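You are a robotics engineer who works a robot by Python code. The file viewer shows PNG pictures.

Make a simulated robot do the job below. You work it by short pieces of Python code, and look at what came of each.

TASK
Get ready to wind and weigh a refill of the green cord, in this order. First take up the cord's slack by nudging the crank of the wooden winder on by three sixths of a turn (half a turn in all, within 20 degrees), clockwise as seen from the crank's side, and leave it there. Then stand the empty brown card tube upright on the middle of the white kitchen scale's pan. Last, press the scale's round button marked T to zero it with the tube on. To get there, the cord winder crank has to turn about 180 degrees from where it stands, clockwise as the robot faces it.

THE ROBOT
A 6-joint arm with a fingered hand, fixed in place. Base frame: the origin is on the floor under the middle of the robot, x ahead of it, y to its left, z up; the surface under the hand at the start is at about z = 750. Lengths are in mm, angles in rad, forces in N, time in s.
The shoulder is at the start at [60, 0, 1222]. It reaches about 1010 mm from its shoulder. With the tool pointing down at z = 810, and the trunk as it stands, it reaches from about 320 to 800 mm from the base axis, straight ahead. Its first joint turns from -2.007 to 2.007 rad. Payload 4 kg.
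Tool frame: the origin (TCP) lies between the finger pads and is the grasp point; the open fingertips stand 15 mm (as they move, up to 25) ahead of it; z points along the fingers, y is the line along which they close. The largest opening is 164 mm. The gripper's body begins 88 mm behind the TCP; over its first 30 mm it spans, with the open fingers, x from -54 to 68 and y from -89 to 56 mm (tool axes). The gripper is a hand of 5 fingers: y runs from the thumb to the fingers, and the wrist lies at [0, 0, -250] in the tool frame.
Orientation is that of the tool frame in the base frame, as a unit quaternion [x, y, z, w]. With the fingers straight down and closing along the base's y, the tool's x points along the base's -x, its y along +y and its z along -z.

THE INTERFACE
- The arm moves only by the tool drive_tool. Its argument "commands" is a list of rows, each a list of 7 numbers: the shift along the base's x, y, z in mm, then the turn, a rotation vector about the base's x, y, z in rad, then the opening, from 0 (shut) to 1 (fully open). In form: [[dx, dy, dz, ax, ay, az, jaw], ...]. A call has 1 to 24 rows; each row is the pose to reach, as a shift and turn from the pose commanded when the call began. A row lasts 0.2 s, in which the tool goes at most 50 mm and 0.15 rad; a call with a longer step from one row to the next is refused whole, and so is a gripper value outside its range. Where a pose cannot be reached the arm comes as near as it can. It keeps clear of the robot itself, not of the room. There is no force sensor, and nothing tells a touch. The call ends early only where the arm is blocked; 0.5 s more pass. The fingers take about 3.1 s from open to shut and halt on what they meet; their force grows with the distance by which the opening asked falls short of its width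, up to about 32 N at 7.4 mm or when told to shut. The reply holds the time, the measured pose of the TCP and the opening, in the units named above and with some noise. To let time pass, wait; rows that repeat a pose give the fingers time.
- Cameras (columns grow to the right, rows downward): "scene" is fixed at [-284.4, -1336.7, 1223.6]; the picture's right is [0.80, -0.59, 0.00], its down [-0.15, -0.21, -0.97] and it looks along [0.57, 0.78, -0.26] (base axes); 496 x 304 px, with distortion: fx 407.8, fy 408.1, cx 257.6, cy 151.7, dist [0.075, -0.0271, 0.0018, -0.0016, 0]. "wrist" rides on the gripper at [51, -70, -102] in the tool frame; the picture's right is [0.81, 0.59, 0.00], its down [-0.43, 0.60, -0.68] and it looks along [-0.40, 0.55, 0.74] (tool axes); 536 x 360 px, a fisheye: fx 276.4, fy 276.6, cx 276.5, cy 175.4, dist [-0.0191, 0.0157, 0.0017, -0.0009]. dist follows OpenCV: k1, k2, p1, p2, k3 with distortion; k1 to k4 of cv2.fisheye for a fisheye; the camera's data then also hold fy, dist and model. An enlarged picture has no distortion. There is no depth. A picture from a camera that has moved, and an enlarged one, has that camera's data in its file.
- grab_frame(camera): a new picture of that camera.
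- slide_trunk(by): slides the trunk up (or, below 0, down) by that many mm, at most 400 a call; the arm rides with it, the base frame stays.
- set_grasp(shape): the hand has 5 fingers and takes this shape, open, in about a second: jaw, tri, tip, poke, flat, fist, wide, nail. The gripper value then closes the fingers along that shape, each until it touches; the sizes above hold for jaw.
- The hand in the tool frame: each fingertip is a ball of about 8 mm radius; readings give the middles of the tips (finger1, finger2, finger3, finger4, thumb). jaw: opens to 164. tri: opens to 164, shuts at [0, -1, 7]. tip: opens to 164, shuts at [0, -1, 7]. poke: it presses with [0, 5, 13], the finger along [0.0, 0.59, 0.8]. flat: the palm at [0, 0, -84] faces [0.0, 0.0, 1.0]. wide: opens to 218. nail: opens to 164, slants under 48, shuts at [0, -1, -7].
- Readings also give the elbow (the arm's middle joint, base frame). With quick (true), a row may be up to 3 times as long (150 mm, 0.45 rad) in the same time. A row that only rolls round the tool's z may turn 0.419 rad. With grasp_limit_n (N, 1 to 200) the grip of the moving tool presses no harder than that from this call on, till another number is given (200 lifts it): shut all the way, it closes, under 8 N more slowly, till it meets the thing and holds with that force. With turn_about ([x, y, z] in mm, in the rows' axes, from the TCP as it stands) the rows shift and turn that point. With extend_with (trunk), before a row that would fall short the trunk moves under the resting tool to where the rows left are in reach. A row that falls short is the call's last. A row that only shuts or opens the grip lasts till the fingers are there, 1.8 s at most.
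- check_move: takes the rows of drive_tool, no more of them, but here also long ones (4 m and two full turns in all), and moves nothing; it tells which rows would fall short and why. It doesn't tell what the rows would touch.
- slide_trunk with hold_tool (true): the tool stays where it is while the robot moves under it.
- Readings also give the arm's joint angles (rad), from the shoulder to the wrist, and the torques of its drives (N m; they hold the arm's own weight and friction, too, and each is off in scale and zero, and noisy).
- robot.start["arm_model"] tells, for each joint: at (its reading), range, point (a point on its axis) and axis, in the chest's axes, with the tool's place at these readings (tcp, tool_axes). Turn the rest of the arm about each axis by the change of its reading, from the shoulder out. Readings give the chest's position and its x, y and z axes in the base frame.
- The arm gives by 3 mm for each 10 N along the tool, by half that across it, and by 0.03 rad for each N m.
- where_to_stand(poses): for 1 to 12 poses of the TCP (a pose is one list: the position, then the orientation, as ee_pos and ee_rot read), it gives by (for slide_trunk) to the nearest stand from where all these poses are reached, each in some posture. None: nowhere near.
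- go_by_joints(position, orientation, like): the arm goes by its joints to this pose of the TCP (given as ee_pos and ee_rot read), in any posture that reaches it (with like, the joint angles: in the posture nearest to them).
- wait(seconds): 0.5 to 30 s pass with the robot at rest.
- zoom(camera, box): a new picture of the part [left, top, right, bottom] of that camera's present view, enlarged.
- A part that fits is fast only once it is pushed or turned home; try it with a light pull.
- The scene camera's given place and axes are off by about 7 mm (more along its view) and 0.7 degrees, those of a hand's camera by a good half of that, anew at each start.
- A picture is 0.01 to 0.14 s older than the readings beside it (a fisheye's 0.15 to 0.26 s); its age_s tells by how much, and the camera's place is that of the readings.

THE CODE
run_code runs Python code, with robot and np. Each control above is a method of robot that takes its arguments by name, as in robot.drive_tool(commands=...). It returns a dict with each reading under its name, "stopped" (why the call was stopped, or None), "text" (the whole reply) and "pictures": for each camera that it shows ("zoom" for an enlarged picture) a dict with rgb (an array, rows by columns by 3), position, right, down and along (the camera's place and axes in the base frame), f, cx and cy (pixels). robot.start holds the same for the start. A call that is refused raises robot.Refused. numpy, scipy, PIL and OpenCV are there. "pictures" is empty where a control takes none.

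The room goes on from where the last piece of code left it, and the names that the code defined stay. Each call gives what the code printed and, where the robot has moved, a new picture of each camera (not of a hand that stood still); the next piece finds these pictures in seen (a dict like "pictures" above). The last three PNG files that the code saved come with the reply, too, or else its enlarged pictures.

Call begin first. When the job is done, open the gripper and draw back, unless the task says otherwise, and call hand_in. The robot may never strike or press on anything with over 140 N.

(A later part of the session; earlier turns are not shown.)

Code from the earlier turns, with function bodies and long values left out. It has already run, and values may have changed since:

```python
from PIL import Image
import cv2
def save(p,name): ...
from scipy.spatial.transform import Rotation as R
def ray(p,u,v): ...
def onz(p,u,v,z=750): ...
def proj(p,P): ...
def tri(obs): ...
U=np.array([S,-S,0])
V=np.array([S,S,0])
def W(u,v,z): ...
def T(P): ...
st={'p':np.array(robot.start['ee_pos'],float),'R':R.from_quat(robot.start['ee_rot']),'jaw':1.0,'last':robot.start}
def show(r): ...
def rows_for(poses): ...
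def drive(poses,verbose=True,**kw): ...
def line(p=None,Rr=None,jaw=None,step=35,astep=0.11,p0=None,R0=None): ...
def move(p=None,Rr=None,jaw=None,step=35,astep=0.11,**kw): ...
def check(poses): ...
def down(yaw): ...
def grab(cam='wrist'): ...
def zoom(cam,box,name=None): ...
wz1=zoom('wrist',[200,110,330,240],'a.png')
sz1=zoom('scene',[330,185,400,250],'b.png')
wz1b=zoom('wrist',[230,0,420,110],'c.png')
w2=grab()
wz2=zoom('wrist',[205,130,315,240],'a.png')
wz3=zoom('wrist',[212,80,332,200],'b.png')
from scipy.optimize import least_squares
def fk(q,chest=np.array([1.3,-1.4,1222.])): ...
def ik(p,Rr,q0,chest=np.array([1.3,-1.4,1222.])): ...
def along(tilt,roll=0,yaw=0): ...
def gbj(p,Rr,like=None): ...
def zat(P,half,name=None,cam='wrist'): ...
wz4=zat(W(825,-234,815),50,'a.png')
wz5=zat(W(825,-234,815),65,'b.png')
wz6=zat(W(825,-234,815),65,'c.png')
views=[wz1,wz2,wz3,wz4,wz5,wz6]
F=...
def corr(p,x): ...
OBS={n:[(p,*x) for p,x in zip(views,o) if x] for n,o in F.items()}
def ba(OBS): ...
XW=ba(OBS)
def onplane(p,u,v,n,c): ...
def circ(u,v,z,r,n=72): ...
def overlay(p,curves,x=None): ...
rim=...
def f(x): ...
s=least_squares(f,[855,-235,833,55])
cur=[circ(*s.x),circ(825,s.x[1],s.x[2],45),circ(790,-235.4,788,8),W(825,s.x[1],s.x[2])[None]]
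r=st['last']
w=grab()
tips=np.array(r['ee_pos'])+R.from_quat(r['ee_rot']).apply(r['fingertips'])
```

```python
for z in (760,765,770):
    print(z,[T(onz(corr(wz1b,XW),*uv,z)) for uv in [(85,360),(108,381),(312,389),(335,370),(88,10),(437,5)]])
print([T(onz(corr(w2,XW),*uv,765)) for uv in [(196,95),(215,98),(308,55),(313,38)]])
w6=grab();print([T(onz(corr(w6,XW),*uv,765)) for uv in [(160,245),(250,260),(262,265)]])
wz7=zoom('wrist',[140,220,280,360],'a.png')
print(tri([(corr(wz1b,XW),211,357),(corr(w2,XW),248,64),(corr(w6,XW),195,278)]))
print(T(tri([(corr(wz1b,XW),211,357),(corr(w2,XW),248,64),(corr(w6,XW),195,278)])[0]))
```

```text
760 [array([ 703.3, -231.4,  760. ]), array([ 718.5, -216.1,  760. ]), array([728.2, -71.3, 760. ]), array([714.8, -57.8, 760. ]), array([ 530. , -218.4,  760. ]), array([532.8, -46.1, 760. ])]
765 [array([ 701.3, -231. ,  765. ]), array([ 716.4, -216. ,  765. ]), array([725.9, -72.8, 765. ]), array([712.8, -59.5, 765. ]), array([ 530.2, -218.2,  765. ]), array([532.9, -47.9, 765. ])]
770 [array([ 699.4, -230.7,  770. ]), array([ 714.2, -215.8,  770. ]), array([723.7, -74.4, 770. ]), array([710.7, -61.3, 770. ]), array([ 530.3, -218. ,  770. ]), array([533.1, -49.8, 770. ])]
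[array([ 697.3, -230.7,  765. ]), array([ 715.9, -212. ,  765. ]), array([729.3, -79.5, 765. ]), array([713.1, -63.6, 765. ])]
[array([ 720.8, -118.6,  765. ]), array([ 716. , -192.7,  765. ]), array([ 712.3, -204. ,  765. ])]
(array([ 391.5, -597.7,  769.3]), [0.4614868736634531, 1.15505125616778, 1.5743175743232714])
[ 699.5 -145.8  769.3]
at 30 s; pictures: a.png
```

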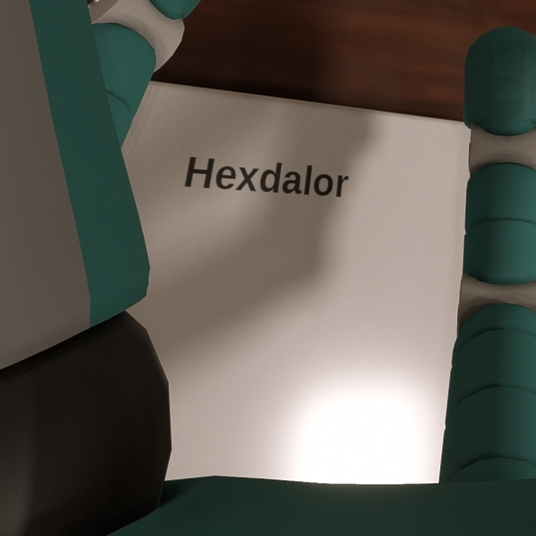

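```python
AV,AZ,CR=-235.6,834.5,46.
def cage(phi,tilt,uc,dz=0,dv=0):
    Rr=along(tilt,-72);a=np.radians(phi)
    c=W(uc,AV+CR*np.sin(a)+dv,AZ-CR*np.cos(a)+dz)
    return c-Rr.apply([0,0,6]),Rr
move(W(730,-225,880),along(35,-72),jaw=0.27)
drive([(st['p'],st['R'],0.27)]*2,grasp_limit_n=15)
p,Rr=cage(0,35,765,dz=16)
r=move(p,Rr,step=20);print(r['fingertips'])
def tipsW(r=None):
    r=r or st['last'];return np.array([T(x) for x in np.array(r['ee_pos'])+R.from_quat(r['ee_rot']).apply(r['fingertips'])])
print(tipsW())
s=zoom('scene',[290,175,390,260],'a.png')
w=zoom('wrist',[196,70,356,230],'b.png')
```

```text
t 31.9 pos [ 358.6 -675.6  879.4] uvz [ 731.3 -224.2  879.4] err [ 1.5 -0.3 -0.6] roterr(deg) [-0.2 -0.  -0. ] open 43.5 stopped None
   joints [1.292, 1.058, 0.0, 1.595, -0.829, -0.572, 2.321] tq [0.31, -26.92, 0.46, -6.83, 0.49, -1.12, -0.16] elbow [149.6, -314.1, 1361.1] chest [1.2, -1.8, 1222.0]
t 32.5 pos [ 358.6 -675.6  879.7] uvz [ 731.3 -224.2  879.7] err [ 1.5 -0.3 -0.3] roterr(deg) [-0.2 -0.  -0. ] open 44.6 stopped None
   joints [1.292, 1.058, 0.0, 1.595, -0.829, -0.572, 2.321] tq [0.38, -26.17, 0.45, -6.37, 0.37, -1.11, -0.02] elbow [149.6, -314.1, 1361.1] chest [1.1, -1.7, 1222.0]
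t 33.8 pos [ 371.2 -703.3  805.9] uvz [ 759.8 -234.8  805.9] err [ 0.3  0.8 -2. ] roterr(deg) [-0.2 -0.  -0. ] open 44.7 stopped None
   joints [1.283, 1.283, 0.0, 1.349, -0.841, -0.557, 2.344] tq [0.31, -27.81, 0.66, -6.63, 0.51, -1.11, -0.12] elbow [162.3, -336.9, 1286.6] chest [1.7, -2.1, 1221.9]
[[27.6, -9.0, 6.4], [17.5, 24.8, 6.3], [-17.8, 25.1, 6.0], [-28.4, -8.6, 6.2], [-0.4, -30.0, 6.4]]
[[ 781.6 -234.8  826.1]
 [ 770.1 -263.8  809.7]
 [ 750.6 -253.2  782.2]
 [ 751.  -217.9  782.3]
 [ 770.1 -206.2  809.5]]
at 34 s; pictures: scene, wrist, a.png, b.png
```

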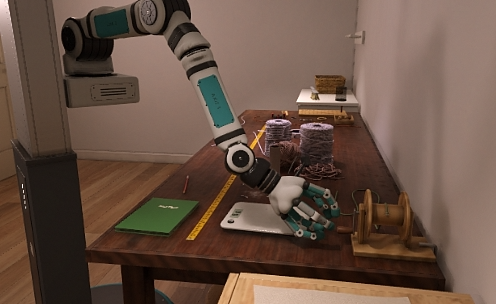

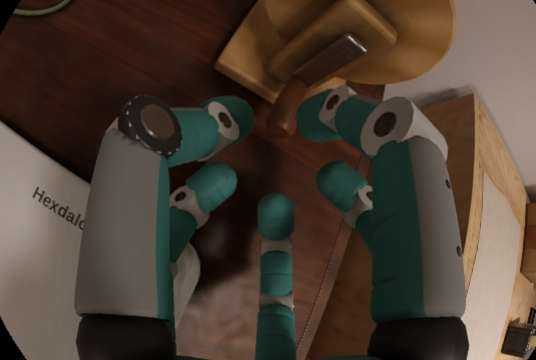

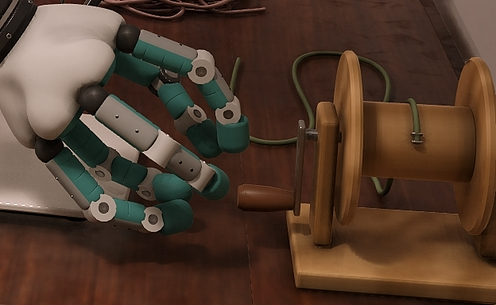

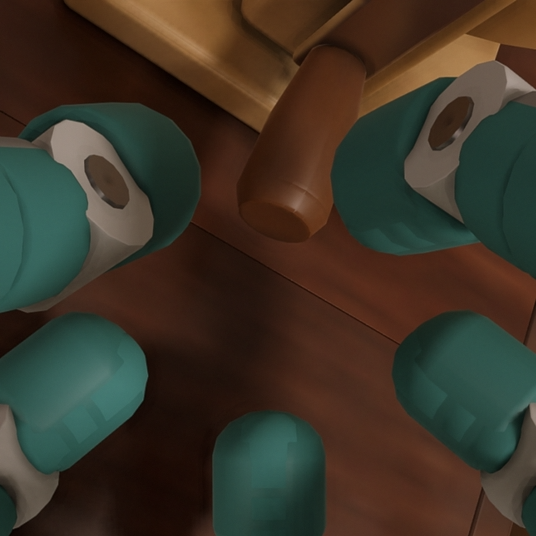

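```python
angs=np.radians([-18,54,126,198,270])
def handpts(p,Rr,op):
    rho=8+op*0.46; k2=32+(op-21.8)*0.55; k1=52+(op-21.8)*0.35
    ch=np.array([[50,-135],[50,-96],[k1,-42],[k2,-12],[rho,6]])
    out=[]
    for a in angs:
        for i in range(4):
            for s in np.linspace(0,1,8):
                r_,z_=ch[i]*(1-s)+ch[i+1]*s;out.append([r_*np.cos(a),r_*np.sin(a),z_])
    return np.array([T(x) for x in p+Rr.apply(out)])
def boxd(P,lo,hi): return np.linalg.norm(np.maximum(0,np.maximum(lo-P,P-hi)),axis=1).min()
def prof(phi):
    return dict(tilt=np.interp(phi,[0,30,60,90,200],[40,37,25,15,12]),uc=np.interp(phi,[0,30,60,90,200],[795,797,801,804,805]),dz=np.interp(phi,[0,30,60],[3,1,0]))
for phi in range(0,200,15):
    p,Rr=cage(phi,**prof(phi));P=handpts(p,Rr,35)
    print(phi,'table',round(P[:,2].min()-11-750,1),'scale',round(boxd(P,np.array([490,-231,750]),np.array([718,-50,770]))-11,1),'arm',round(825-P[:,0].max()-10,1))
check([(*cage(phi,**prof(phi)),0.21) for phi in range(0,200,15)])
```

```text
0 table 15.6 scale 9.4 arm 4.5
15 table 15.8 scale 9.0 arm 4.0
30 table 19.1 scale 11.2 arm 3.5
45 table 23.5 scale 13.2 arm 3.6
60 table 29.3 scale 16.7 arm 3.8
75 table 35.0 scale 22.8 arm 4.3
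90 table 41.7 scale 29.4 arm 4.8
105 table 53.2 scale 40.3 arm 4.8
120 table 63.8 scale 50.3 arm 4.8
135 table 73.0 scale 59.0 arm 4.9
150 table 79.9 scale 65.6 arm 4.9
165 table 84.1 scale 69.7 arm 4.9
180 table 85.2 scale 70.8 arm 4.9
195 table 83.2 scale 69.0 arm 5.0
every row is in reach
fingertips at the last pose, as now bent (base frame): [[398.0, -749.0, 908.0], [376.0, -765.0, 887.0], [378.0, -753.0, 855.0], [403.0, -729.0, 856.0], [416.0, -725.0, 888.0]]
at 34 s; pictures: scene, wrist
```

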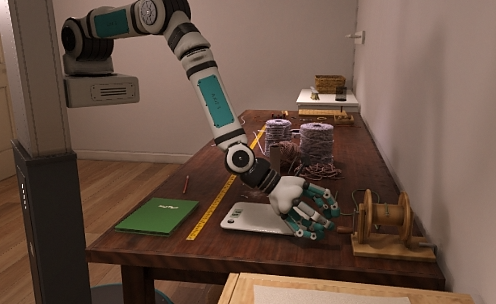

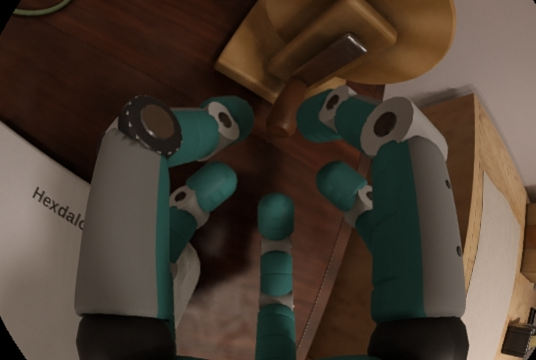

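```python
J=0.215
def prof(phi):
    return dict(tilt=np.interp(phi,[0,30,60,90,200],[40,37,25,15,12]),uc=np.interp(phi,[0,30,60,90,200],[794,796,800,803,804]),dz=np.interp(phi,[0,30,60],[3,1,0]))
p,Rr=cage(0,40,770,dz=16);drive(line(p,Rr,J,step=10,astep=0.05)+[(p,Rr,J)]*2)
p,Rr=cage(0,**prof(0));r=move(p,Rr,step=4)
print(tipsW())
s=zoom('scene',[290,175,390,260],'a.png')
w=zoom('wrist',[196,70,356,230],'b.png')
```

```text
t 34.8 pos [ 373.9 -708.3  807.8] uvz [ 765.2 -236.5  807.8] err [-0.7 -0.5 -0.6] roterr(deg) [-0.   0.1  0.1] open 34.7 stopped None
   joints [1.269, 1.269, 0.0, 1.304, -1.007, -0.436, 2.519] tq [0.14, -27.76, 0.6, -7.65, 0.57, -0.97, -0.1] elbow [166.1, -334.2, 1286.4] chest [1.7, -2.1, 1221.9]
t 36.8 pos [ 392.4 -724.3  796.5] uvz [ 789.6 -234.7  796.5] err [0.8 0.5 1.1] roterr(deg) [-0.   0.1  0.1] open 34.6 stopped None
   joints [1.25, 1.344, 0.0, 1.176, -1.08, -0.4, 2.618] tq [0.35, -29.49, 1.17, -7.83, 0.39, -0.89, -0.07] elbow [172.2, -332.4, 1261.5] chest [1.8, -2.1, 1221.9]
[[ 811.3 -233.9  810.6]
 [ 799.5 -257.8  798.9]
 [ 781.  -250.4  776.1]
 [ 781.6 -220.   776.1]
 [ 799.6 -210.4  797.8]]
at 37 s; pictures: scene, wrist, a.png, b.png
```

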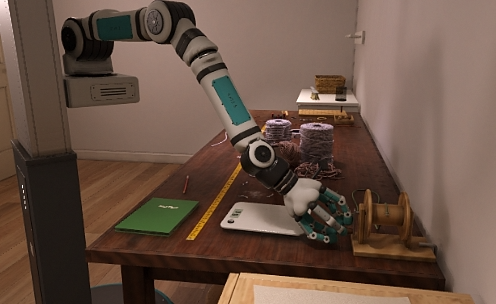

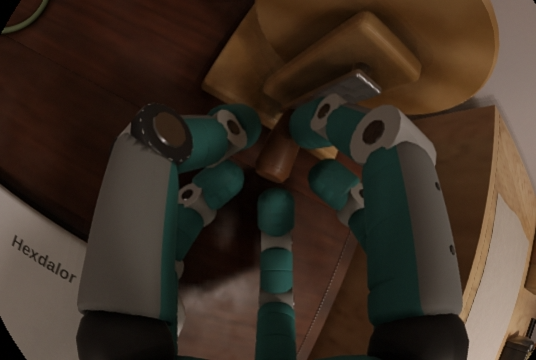

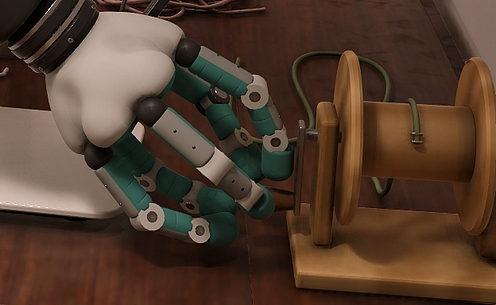

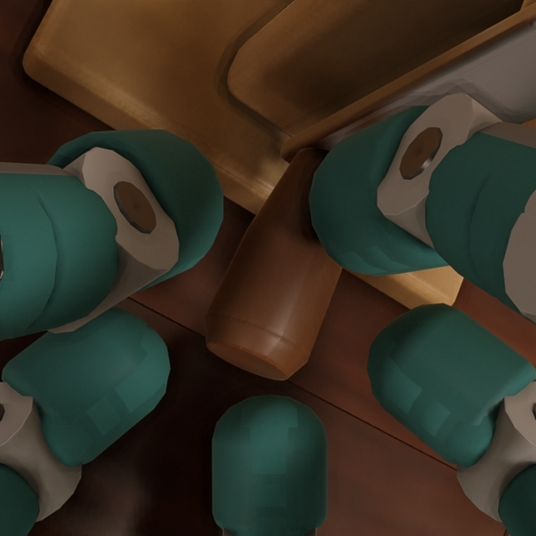

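```python
def turn(a,b,step=3):
    n=int(np.ceil(abs(b-a)/step))
    r=drive([(*cage(phi,**prof(phi)),J) for phi in np.linspace(a,b,n+1)[1:]])
    print(r['fingertips']);print(tipsW())
    s=zoom('scene',[305,165,405,265],'a.png')
    w=zoom('wrist',[166,20,386,240],'b.png')
    return s,w
s,w=turn(0,30)
```

```text
t 39.2 pos [ 409.  -710.3  798.3] uvz [ 791.5 -213.1  798.3] err [-0.1 -0.5 -1. ] roterr(deg) [ 0.2 -0.  -0.1] open 34.6 stopped None
   joints [1.22, 1.328, 0.0, 1.237, -0.885, -0.454, 2.445] tq [0.45, -28.51, 1.16, -7.99, 0.52, -1.26, -0.04] elbow [179.5, -327.7, 1267.5] chest [1.8, -2.0, 1221.9]
[[23.3, -8.3, 7.5], [14.3, 21.0, 6.7], [-15.7, 21.6, 7.1], [-24.3, -7.6, 7.0], [-0.4, -25.4, 6.8]]
[[ 812.4 -212.4  813.5]
 [ 801.1 -237.5  799.9]
 [ 784.1 -228.7  776.7]
 [ 784.5 -198.2  777.6]
 [ 801.4 -188.8  800.2]]
at 39 s; pictures: scene, wrist, a.png, b.png
```

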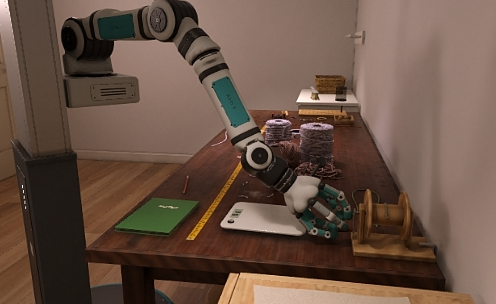

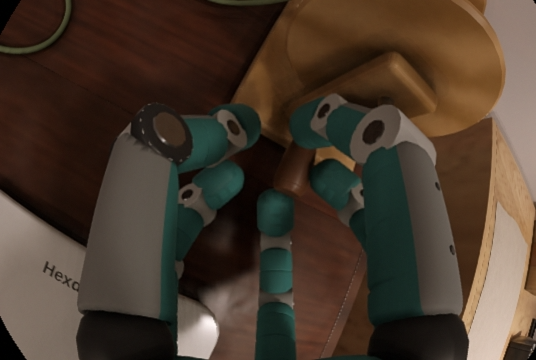

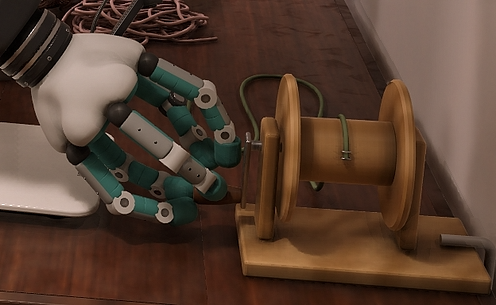

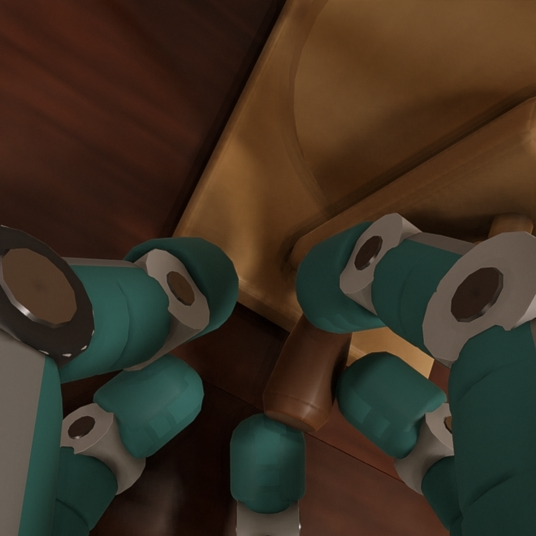

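```python
s,w=turn(30,66)
```

```text
t 42.0 pos [ 426.5 -699.4  816.5] uvz [ 796.1 -193.   816.5] err [ 1.2 -0.3 -1.6] roterr(deg) [-0.2  0.  -0. ] open 34.6 stopped None
   joints [1.21, 1.361, 0.0, 1.307, -0.586, -0.757, 2.157] tq [-0.4, -27.77, 0.62, -7.21, 0.41, -1.32, 0.0] elbow [185.8, -329.1, 1256.8] chest [1.9, -2.0, 1221.9]
[[23.3, -8.3, 7.5], [14.3, 21.0, 6.7], [-15.7, 21.0, 6.5], [-24.3, -7.6, 7.0], [-0.4, -25.4, 6.8]]
[[ 812.7 -192.2  836.3]
 [ 805.1 -217.4  820.5]
 [ 793.8 -208.1  794.3]
 [ 794.5 -178.3  794.6]
 [ 805.3 -168.7  820.7]]
at 42 s; pictures: scene, wrist, a.png, b.png
```

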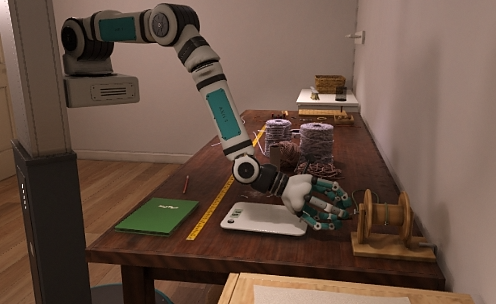

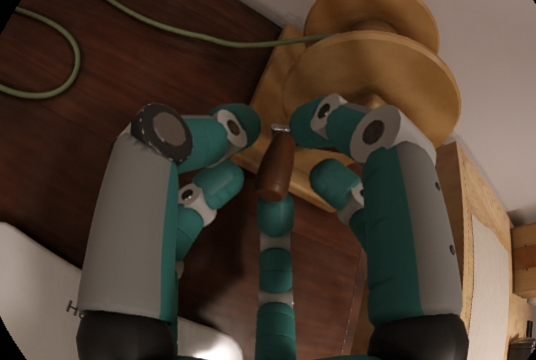

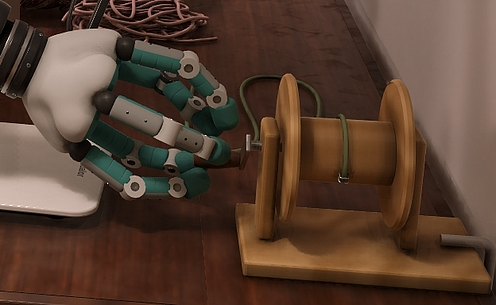

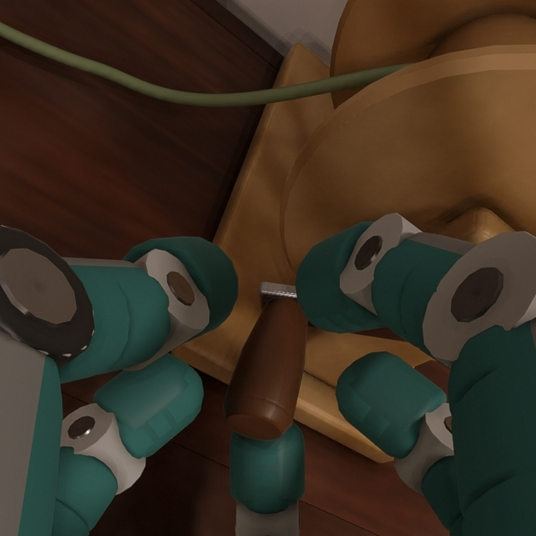

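```python
s,w=turn(66,126)
```

```text
t 47.1 pos [ 425.6 -703.2  864. ] uvz [ 798.2 -196.3  864. ] err [2. 1. 1.] roterr(deg) [0.2 0.2 0.2] open 33.9 stopped None
   joints [1.222, 1.318, 0.0, 1.368, -0.546, -0.918, 2.122] tq [0.05, -27.89, 1.05, -7.0, 0.38, -1.39, -0.11] elbow [179.7, -333.9, 1276.9] chest [1.9, -1.9, 1221.9]
[[23.3, -8.3, 7.5], [14.3, 21.0, 6.7], [-15.1, 20.0, 6.8], [-24.0, -7.0, 7.5], [-0.4, -25.4, 6.8]]
[[ 811.5 -195.5  886.1]
 [ 806.5 -220.6  869.2]
 [ 799.8 -210.6  842.4]
 [ 800.3 -182.2  842.1]
 [ 806.5 -172.   869.6]]
at 47 s; pictures: scene, wrist, a.png, b.png
```

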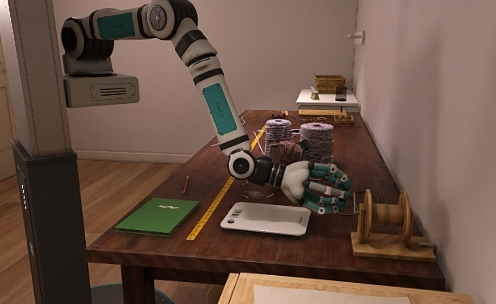

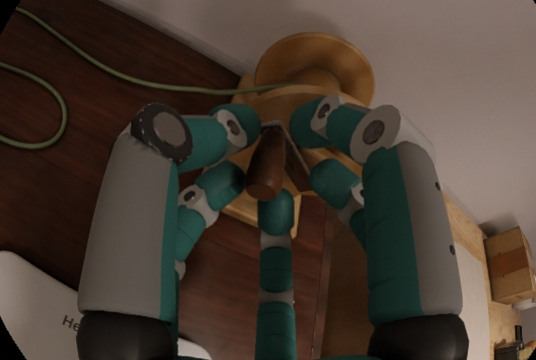

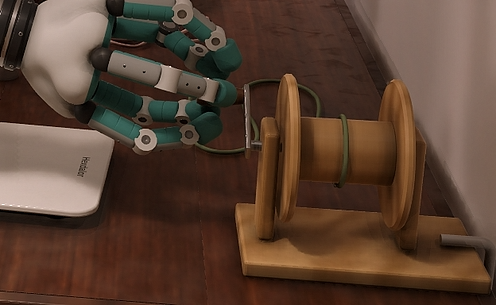

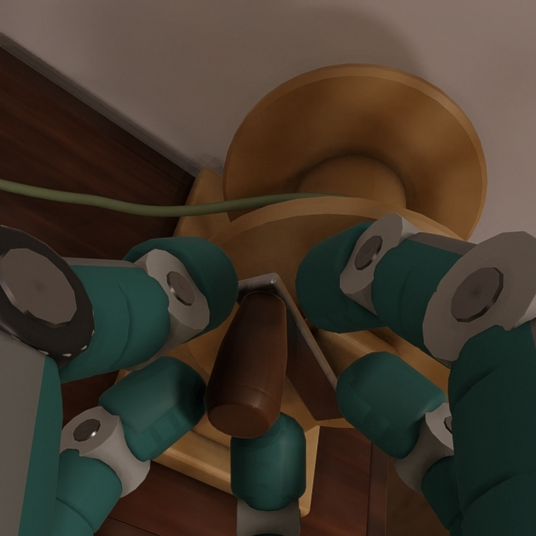

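```python
s,w=turn(126,185)
```

```text
t 51.6 pos [ 395.9 -732.5  884.2] uvz [ 797.9 -238.   884.2] err [1.1 1.2 2.6] roterr(deg) [ 0.2 -0.3 -0.2] open 36.7 stopped None
   joints [1.286, 1.318, 0.0, 1.316, -0.625, -0.925, 2.185] tq [1.68, -25.29, 0.71, -5.64, 0.55, -0.19, -0.11] elbow [158.6, -335.9, 1274.5] chest [-0.0, -1.2, 1221.9]
[[23.3, -8.3, 7.5], [14.3, 21.0, 6.7], [-15.1, 20.0, 6.8], [-24.2, -8.0, 7.5], [-0.3, -27.9, 6.5]]
[[ 810.5 -237.5  906.7]
 [ 805.9 -262.5  889.6]
 [ 800.1 -252.2  862.6]
 [ 800.9 -222.8  862.6]
 [ 806.1 -211.5  891.1]]
at 52 s; pictures: scene, wrist, a.png, b.png
```

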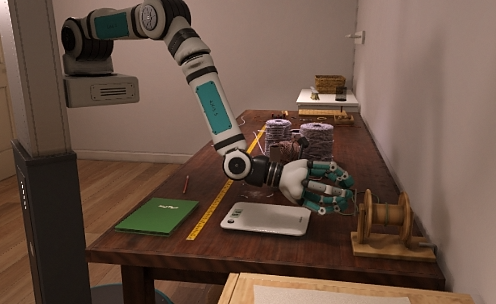

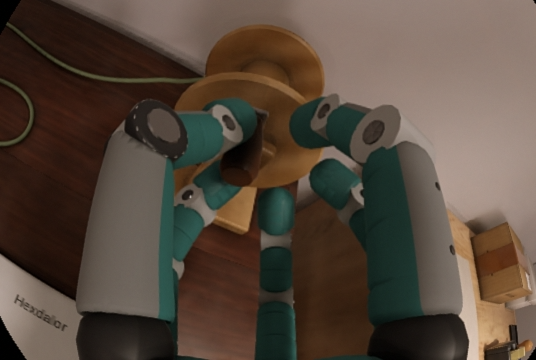

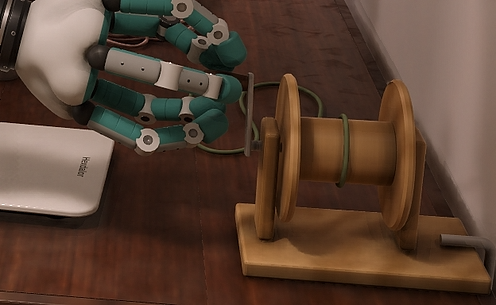

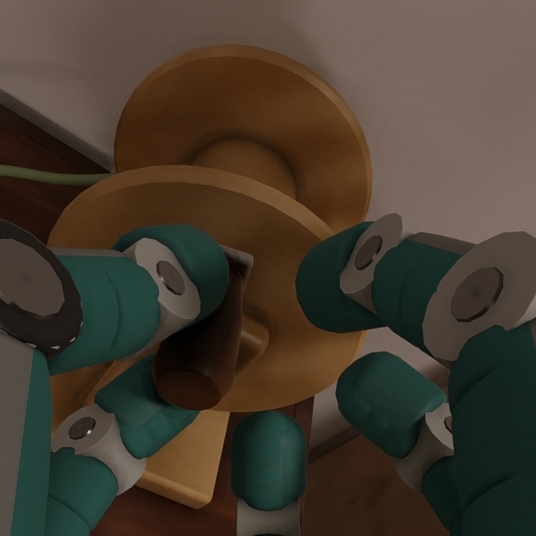

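```python
def ang(P): 
    P=T(P);return P,np.degrees(np.arctan2(P[1]-AV,AZ-P[2]))%360,np.hypot(P[1]-AV,AZ-P[2])
print(ang(onplane(corr(w,XW),189,388,U,788)))
print(ang(tri([(corr(w,XW),189,388)]*1+[(corr(w,XW),189,388.01)])[0]) if 0 else '')
for n,uv in [('crank end',(251,74)),('crank other end',(247,155)),('axle',(258,145))]: print(n,T(onplane(s,*uv,V,-232)))
```

```text
(array([ 788. , -219.6,  881.5]), np.float64(161.25143411059196), np.float64(49.68416751216508))

crank end [ 835.7 -232.   895.7]
crank other end [ 836.7 -232.   829.8]
axle [ 844.4 -232.   838.6]
at 52 s; pictures: none, as the robot has not moved
```

```python
s,w=turn(185,165)
print(ang(onplane(corr(w,XW),265,400,U,789)))
```

```text
t 54.2 pos [ 405.4 -723.5  881.7] uvz [ 798.3 -224.9  881.7] err [-0.6 -1.2  1.4] roterr(deg) [-0.   0.2 -0.3] open 35.5 stopped None
   joints [1.262, 1.307, 0.0, 1.346, -0.59, -0.92, 2.152] tq [0.01, -28.13, 0.77, -6.31, 0.46, -1.44, -0.12] elbow [166.4, -334.9, 1278.0] chest [0.8, -1.8, 1221.4]
[[23.3, -8.3, 7.5], [14.3, 21.0, 6.7], [-15.1, 20.0, 6.8], [-23.7, -7.2, 7.3], [-0.4, -26.1, 5.9]]
[[ 811.2 -224.2  904.1]
 [ 806.3 -249.3  887.2]
 [ 800.2 -239.4  860.2]
 [ 800.8 -210.8  860.2]
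 [ 805.9 -200.   887.8]]
(array([ 789. , -221.1,  883.6]), np.float64(163.49313264001782), np.float64(51.16837528414609))
at 54 s; pictures: scene, wrist, a.png, b.png
```

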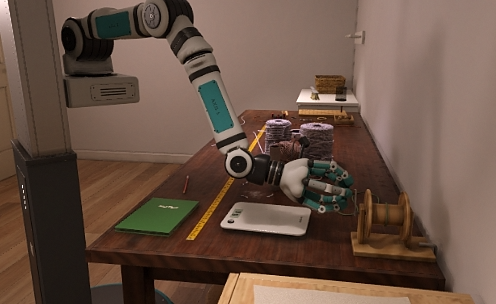

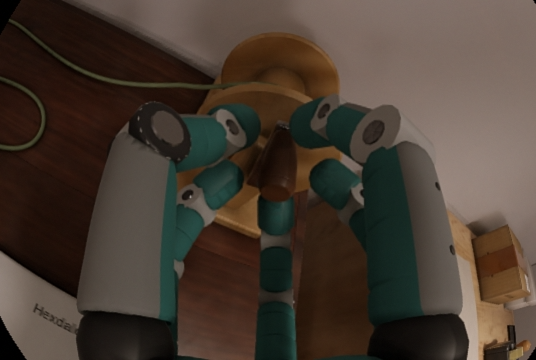

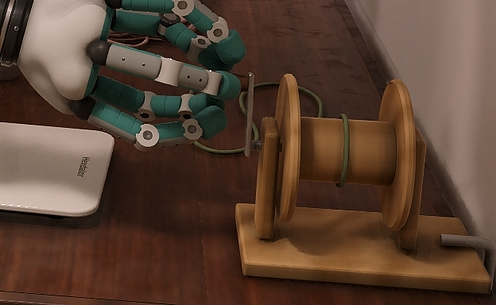

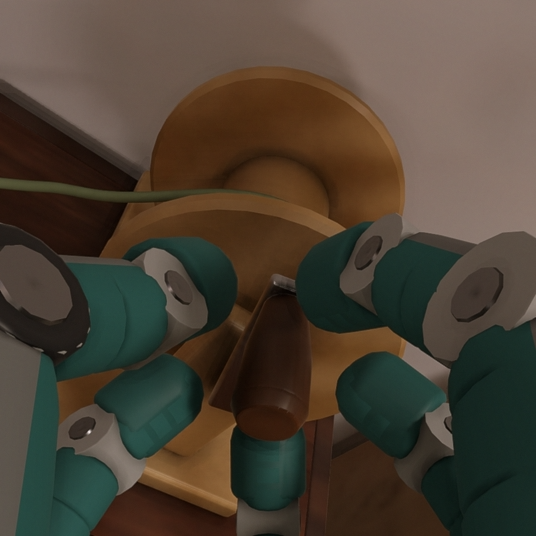

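```python
print(ang(onplane(corr(w,XW),270,422,U,789)))
J=0.145
r=drive([(st['p'],st['R'],J)]*3,grasp_limit_n=10);print(r['fingertips'])
s,w=turn(165,184,step=2)
```

```text
(array([ 789. , -226.8,  877.2]), np.float64(168.38091901300922), np.float64(43.64101434600848))
t 56.0 pos [ 405.9 -723.7  882.1] uvz [ 798.7 -224.7  882.1] err [-0.1 -1.4  1.8] roterr(deg) [-0.3  0.2 -0.2] open 25.7 stopped None
   joints [1.262, 1.307, 0.0, 1.346, -0.588, -0.922, 2.15] tq [0.61, -27.15, 0.47, -5.33, 0.29, -1.04, -0.13] elbow [166.4, -334.9, 1278.0] chest [1.0, -1.9, 1221.4]
[[14.4, -5.1, 3.5], [8.1, 10.3, 2.4], [-7.9, 11.4, 3.6], [-13.4, -5.1, 4.3], [0.5, -16.6, 4.2]]
t 58.5 pos [ 395.  -734.4  882.5] uvz [ 798.6 -240.   882.5] err [-0.4 -1.3  0.8] roterr(deg) [ 0.1  0.1 -0.2] open 25.8 stopped None
   joints [1.288, 1.318, 0.0, 1.316, -0.625, -0.922, 2.178] tq [1.74, -27.56, 0.13, -6.14, 0.49, -1.11, -0.2] elbow [158.7, -336.0, 1272.4] chest [1.1, -1.8, 1221.4]
[[15.2, -4.2, 4.4], [7.9, 12.5, 3.1], [-8.1, 12.6, 4.5], [-14.6, -5.2, 4.2], [0.2, -16.8, 4.3]]
[[ 806.3 -240.7  896.9]
 [ 802.4 -254.3  885.4]
 [ 800.4 -249.5  870.2]
 [ 800.1 -230.5  869.6]
 [ 804.  -224.1  886.8]]
at 58 s; pictures: scene, wrist, a.png, b.png
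```

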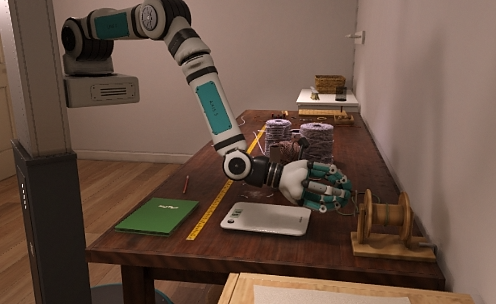

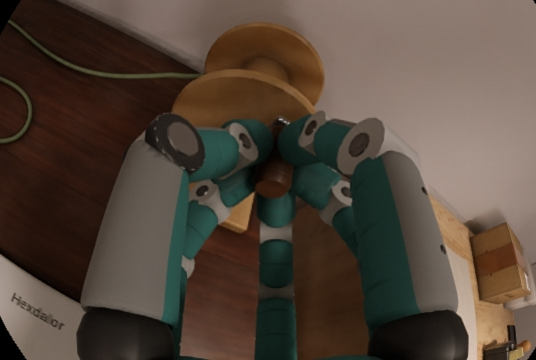

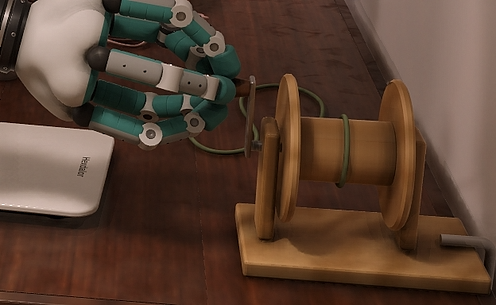

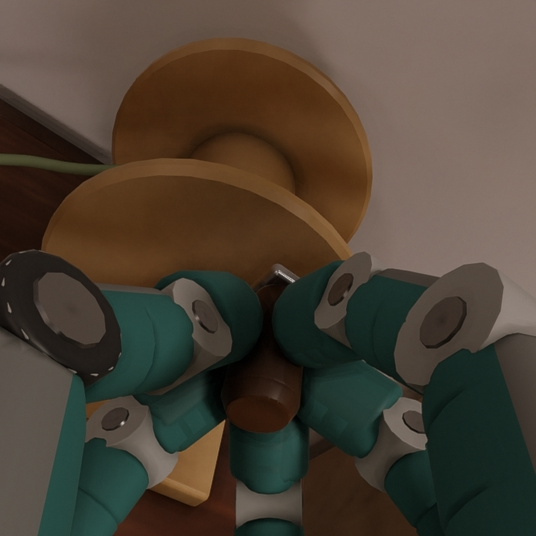

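```python
r=drive([(st['p'],st['R'],0.3)]*3)
move(st['p']-60*U,step=8)
move(W(730,-260,900),along(15,-72),jaw=0.7);robot.wait(seconds=1.5)
wa=zat(W(825,-235,850),65,'a.png')
move(W(730,-170,890),along(15,-72,-10));robot.wait(seconds=0.5)
wb=zat(W(825,-235,850),65,'b.png')
s=zoom('scene',[330,175,400,250],'c.png')
```

```text
t 60.2 pos [ 393.7 -733.2  881.6] uvz [ 796.8 -240.1  881.6] err [-1.7 -0.1 -0.1] roterr(deg) [-0.   0.2 -0.2] open 49.9 stopped None
   joints [1.288, 1.318, 0.0, 1.318, -0.627, -0.922, 2.178] tq [0.21, -27.55, 1.28, -6.94, 0.44, -1.4, -0.05] elbow [158.7, -336.0, 1272.4] chest [0.8, -1.8, 1221.4]
t 62.1 pos [ 352.7 -689.3  883.1] uvz [ 736.8 -238.   883.1] err [-0.3  1.4  1.4] roterr(deg) [-0.   0.2 -0.2] open 49.9 stopped None
   joints [1.34, 1.237, 0.0, 1.531, -0.634, -1.044, 2.105] tq [-0.2, -26.48, 0.57, -6.65, 0.35, -1.52, -0.1] elbow [139.6, -334.8, 1301.6] chest [0.5, -1.5, 1221.4]
t 62.9 pos [ 331.3 -700.   899. ] uvz [ 729.2 -260.7  899. ] err [-1.  0. -1.] roterr(deg) [-0.2 -0.1  0.1] open 82.6 stopped None
   joints [1.384, 1.178, 0.0, 1.557, -0.716, -0.988, 2.155] tq [0.02, -26.44, 1.23, -6.02, 0.44, -1.34, -0.11] elbow [123.2, -334.2, 1320.2] chest [0.6, -1.7, 1221.4]
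t 65.7 pos [ 396.  -634.7  889.1] uvz [ 728.8 -168.8  889.1] err [ 0.   1.7 -0.9] roterr(deg) [0.1 0.  0.3] open 113.1 stopped None
   joints [1.15, 1.134, 0.0, 1.745, -0.215, -1.052, 1.944] tq [0.77, -25.06, 0.54, -5.15, 0.2, -1.33, -0.08] elbow [196.9, -307.6, 1335.6] chest [1.7, -0.8, 1221.9]
at 66 s; pictures: scene, wrist, a.png, b.png, c.png
```

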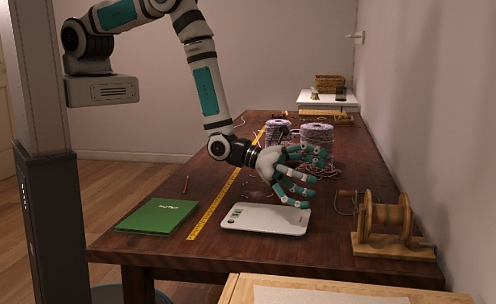

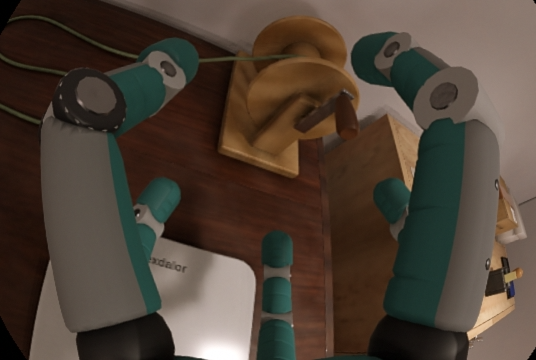

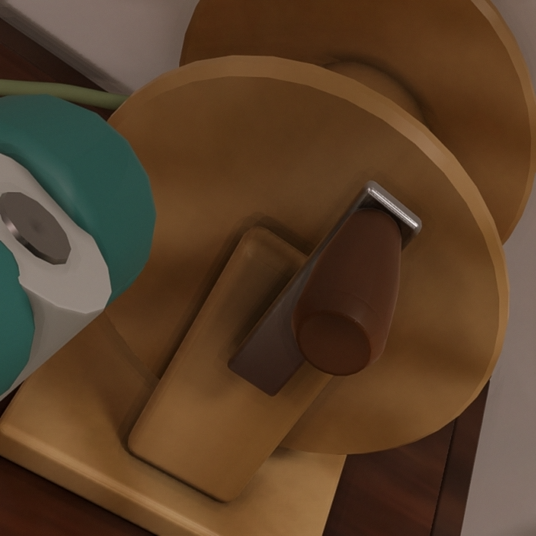

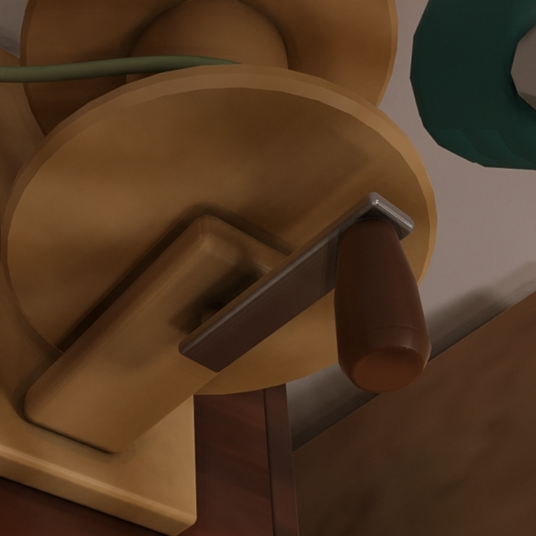

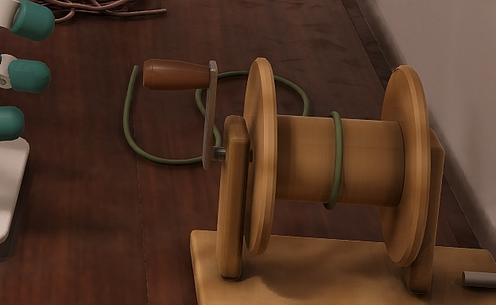

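```python
res={}
for n,a,b in [('tip',(335,343),(388,369)),('top',(394,207),(393,214)),('bottom',(252,381),(199,361))]:
    P,e=tri([(corr(wa,XW),*a),(corr(wb,XW),*b)]);print(n,ang(P),e);res[n]=T(P)
d=res['top']-res['bottom'];print('arm angle',np.degrees(np.arctan2(d[1],-d[2]))%360)
move(W(640,-170,1020),along(40,-72,0))
```

```text
tip (array([ 787. , -237.5,  882.5]), np.float64(182.26868651734992), np.float64(48.08711994538493)) [0.1308621687592074, 0.13086216875918283]
top (array([ 823.7, -238.3,  889.3]), np.float64(182.80414394018942), np.float64(54.886070552922)) [0.016929485782214686, 0.016929485782285265]
bottom (array([ 824.6, -235.1,  827.8]), np.float64(4.079479455354082), np.float64(6.766584937198253)) [0.3154944459427982, 0.31549444594294423]
arm angle 182.94410824308036
t 67.7 pos [ 332.  -572.2 1022.2] uvz [ 639.4 -169.8 1022.2] err [-0.3  0.6  2.2] roterr(deg) [-0.1  0.1 -0. ] open 113.1 stopped None
   joints [1.265, 0.525, 0.0, 2.065, -0.963, -0.443, 2.475] tq [-0.52, -19.61, 0.83, -7.14, 0.34, -0.91, -0.04] elbow [124.7, -201.7, 1508.8] chest [0.6, -1.2, 1220.9]
at 68 s; pictures: scene, wrist
```

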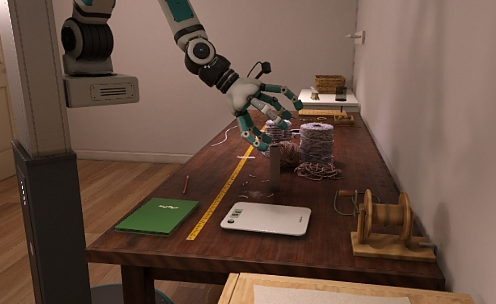

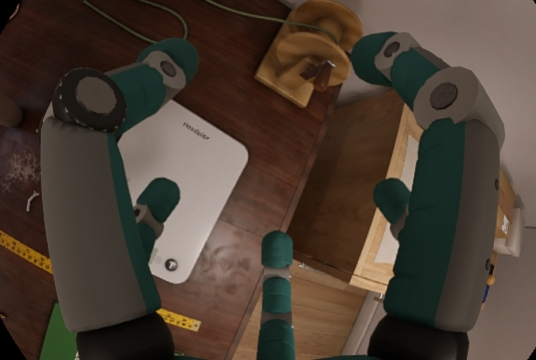

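```python
move(W(600,-150,1060))
p=W(590,-60,1060);Rr=down(-9)
q,e=ik(p,Rr,[0.9,0.6,0,1.5,0,1.0,-2.0]);print(q.tolist(),e)
r=gbj(p,Rr,q)
drive([(st['p'],st['R'],1.0)]*2)
ta=zat(W(603,120,820),50,'a.png')
```

```text
t 68.7 pos [ 317.5 -528.  1060.3] uvz [ 597.9 -148.8 1060.3] err [-0.7  2.3  0.3] roterr(deg) [-0.1  0.1 -0. ] open 113.1 stopped None
   joints [1.269, 0.351, 0.0, 2.215, -1.012, -0.431, 2.527] tq [0.92, -16.48, 0.61, -7.84, 0.34, -1.04, -0.04] elbow [106.1, -148.5, 1540.7] chest [0.4, -0.9, 1220.9]
[0.9675016418581969, 0.5028858995024384, 0.0, 1.6873627159441489, -0.0016890529457689826, 0.951688965898705, -2.380381259877297] 1.1346153735902317e-13
t 76.4 pos [ 373.6 -459.1 1061.1] uvz [ 588.8  -60.5 1061.1] err [-1.2  0.5  1.1] roterr(deg) [ 0.   0.2 -0.1] open 113.1 stopped None
   joints [0.969, 0.501, 0.0, 1.686, -0.002, 0.956, -2.382] tq [-0.54, -21.27, 0.97, -9.46, 0.2, 0.04, -0.14] elbow [175.7, -168.6, 1512.9] chest [1.0, -1.1, 1221.1]
t 78.0 pos [ 373.4 -459.3 1061.3] uvz [ 588.8  -60.7 1061.3] err [-1.4  0.3  1.3] roterr(deg) [ 0.   0.1 -0.1] open 164.0 stopped None
   joints [0.97, 0.501, 0.0, 1.686, -0.002, 0.956, -2.382] tq [0.31, -20.81, 0.34, -8.94, 0.15, 0.05, -0.07] elbow [175.7, -168.6, 1512.9] chest [0.9, -1.0, 1221.1]
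at 78 s; pictures: scene, wrist, a.png
```

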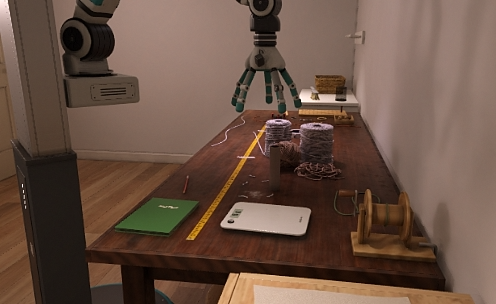

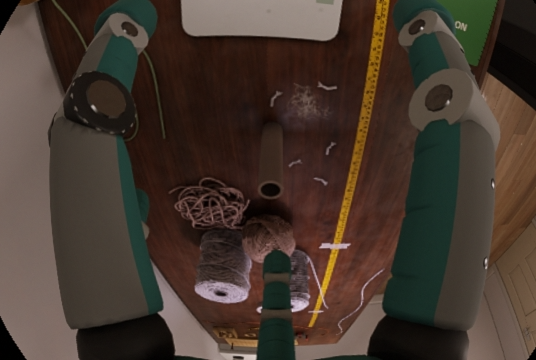

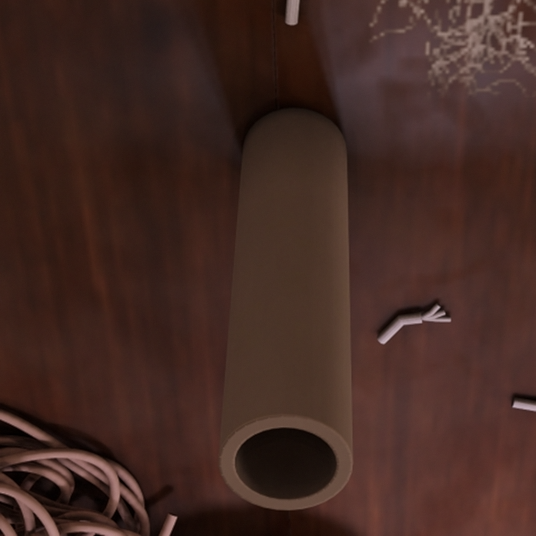

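```python
move(W(540,90,1010),down(-80));robot.wait(seconds=0.5)
tb=zat(W(603,120,830),60,'a.png')
move(W(600,110,1010),down(-170),astep=0.14);robot.wait(seconds=0.5)
tc=zat(W(603,120,830),60,'b.png')
sa=zat(W(605,-140,769),95,'c.png')
```

```text
t 81.4 pos [ 445.1 -317.7 1009.3] uvz [ 539.4   90.1 1009.3] err [-0.4  0.5 -0.7] roterr(deg) [-0.1  0.1 -0. ] open 164.0 stopped None
   joints [0.691, 0.449, 0.0, 1.923, -0.002, 0.77, -0.862] tq [0.85, -18.96, 0.52, -7.69, 0.14, 0.05, -0.07] elbow [206.9, -121.5, 1522.4] chest [2.2, -0.3, 1222.2]
t 84.7 pos [ 503.1 -346.6 1009.2] uvz [ 600.8  110.7 1009.2] err [ 1.1 -0.1 -0.8] roterr(deg) [ 0.2  0.1 -0. ] open 164.0 stopped None
   joints [0.665, 0.59, 0.0, 1.688, 0.002, 0.866, 0.731] tq [-0.08, -22.68, 0.25, -8.17, 0.2, -0.04, -0.13] elbow [239.0, -139.8, 1491.4] chest [2.7, -0.6, 1222.2]
at 85 s; pictures: scene, wrist, a.png, b.png, c.png
```

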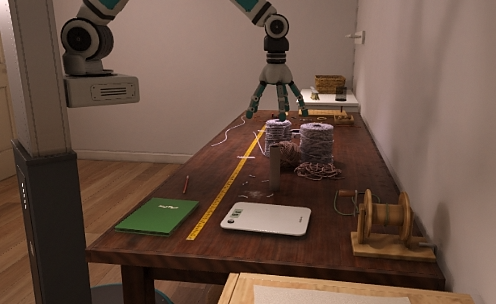

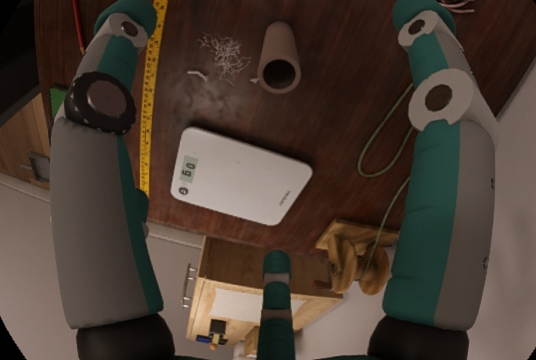

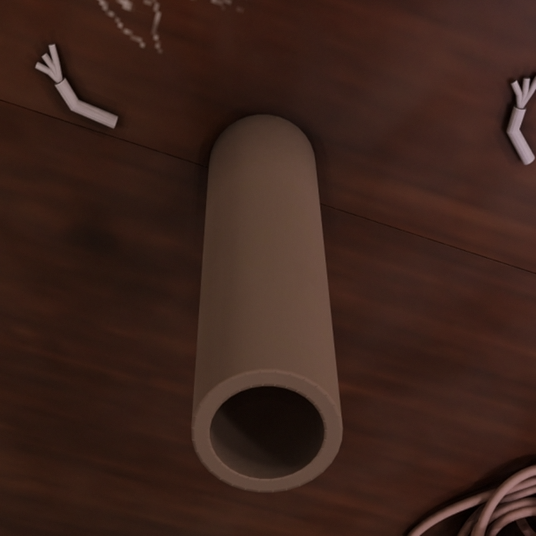

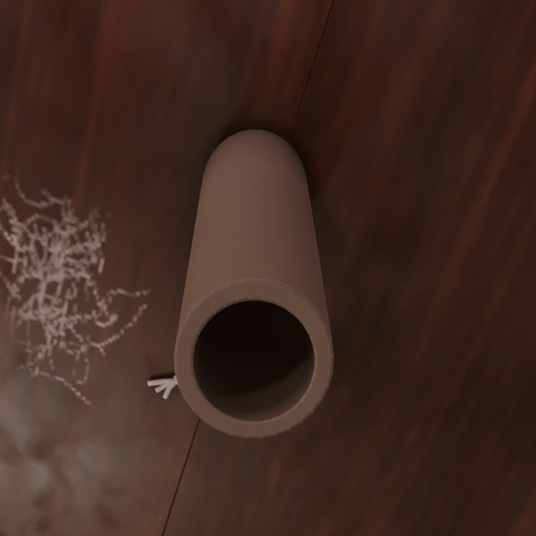

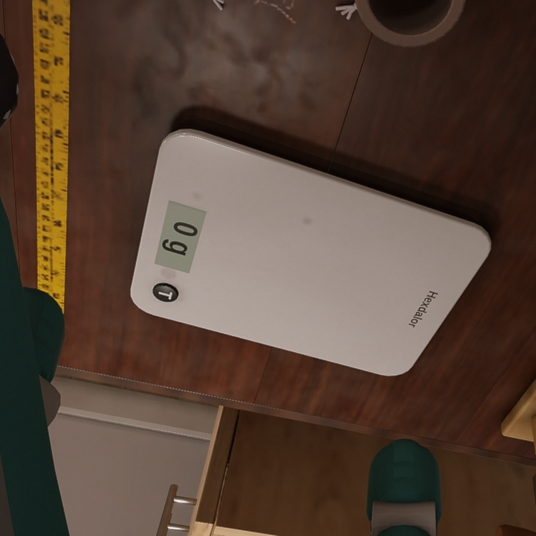

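```python
OBS['tube top']=[(ta,286,462),(tb,267,431),(tc,254,358)]
P,e=tri([(corr(p,XW),u,v) for p,u,v in OBS['tube top']]);print(T(P),e)
for p,a,b in [(ta,(220,462),(353,462)),(tb,(192,431),(342,431)),(tc,(174,358),(334,358))]:
    print('dia',np.linalg.norm(onz(corr(p,XW),*a,P[2])-onz(corr(p,XW),*b,P[2])))
move(W(600,-60,1000),down(-189),astep=0.14);robot.wait(seconds=0.5)
sb=zat(W(605,-140,769),115,'a.png')
move(W(530,-130,960),down(-99),astep=0.14);robot.wait(seconds=0.5)
sc=zat(W(605,-140,769),115,'b.png')
```

```text
[599.7 116.5 895.4] [0.10049352821098262, 0.2168749449237063, 0.2917878656392409]
dia 34.466046841760864
dia 34.46708972093522
dia 34.594470922800774
t 87.4 pos [ 381.9 -463.8 1000.3] uvz [ 598.   -57.9 1000.3] err [0.1 2.9 0.3] roterr(deg) [-0.2  0.2  0.1] open 164.0 stopped None
   joints [0.962, 0.607, 0.0, 1.686, -0.003, 0.845, 0.768] tq [-0.21, -21.73, 0.03, -7.9, 0.21, -0.14, -0.15] elbow [194.6, -188.8, 1490.4] chest [1.2, 0.1, 1221.7]
t 90.8 pos [ 282.1 -465.   960.4] uvz [ 528.3 -129.3  960.4] err [-0.7  1.7  0.4] roterr(deg) [-0.1 -0.2  0.1] open 164.0 stopped None
   joints [1.126, 0.576, 0.0, 1.871, 0.002, 0.689, -0.972] tq [0.34, -19.88, 0.89, -7.72, -0.01, 0.11, -0.05] elbow [156.0, -203.1, 1494.7] chest [0.5, -1.7, 1221.8]
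at 91 s; pictures: scene, wrist, a.png, b.png
```

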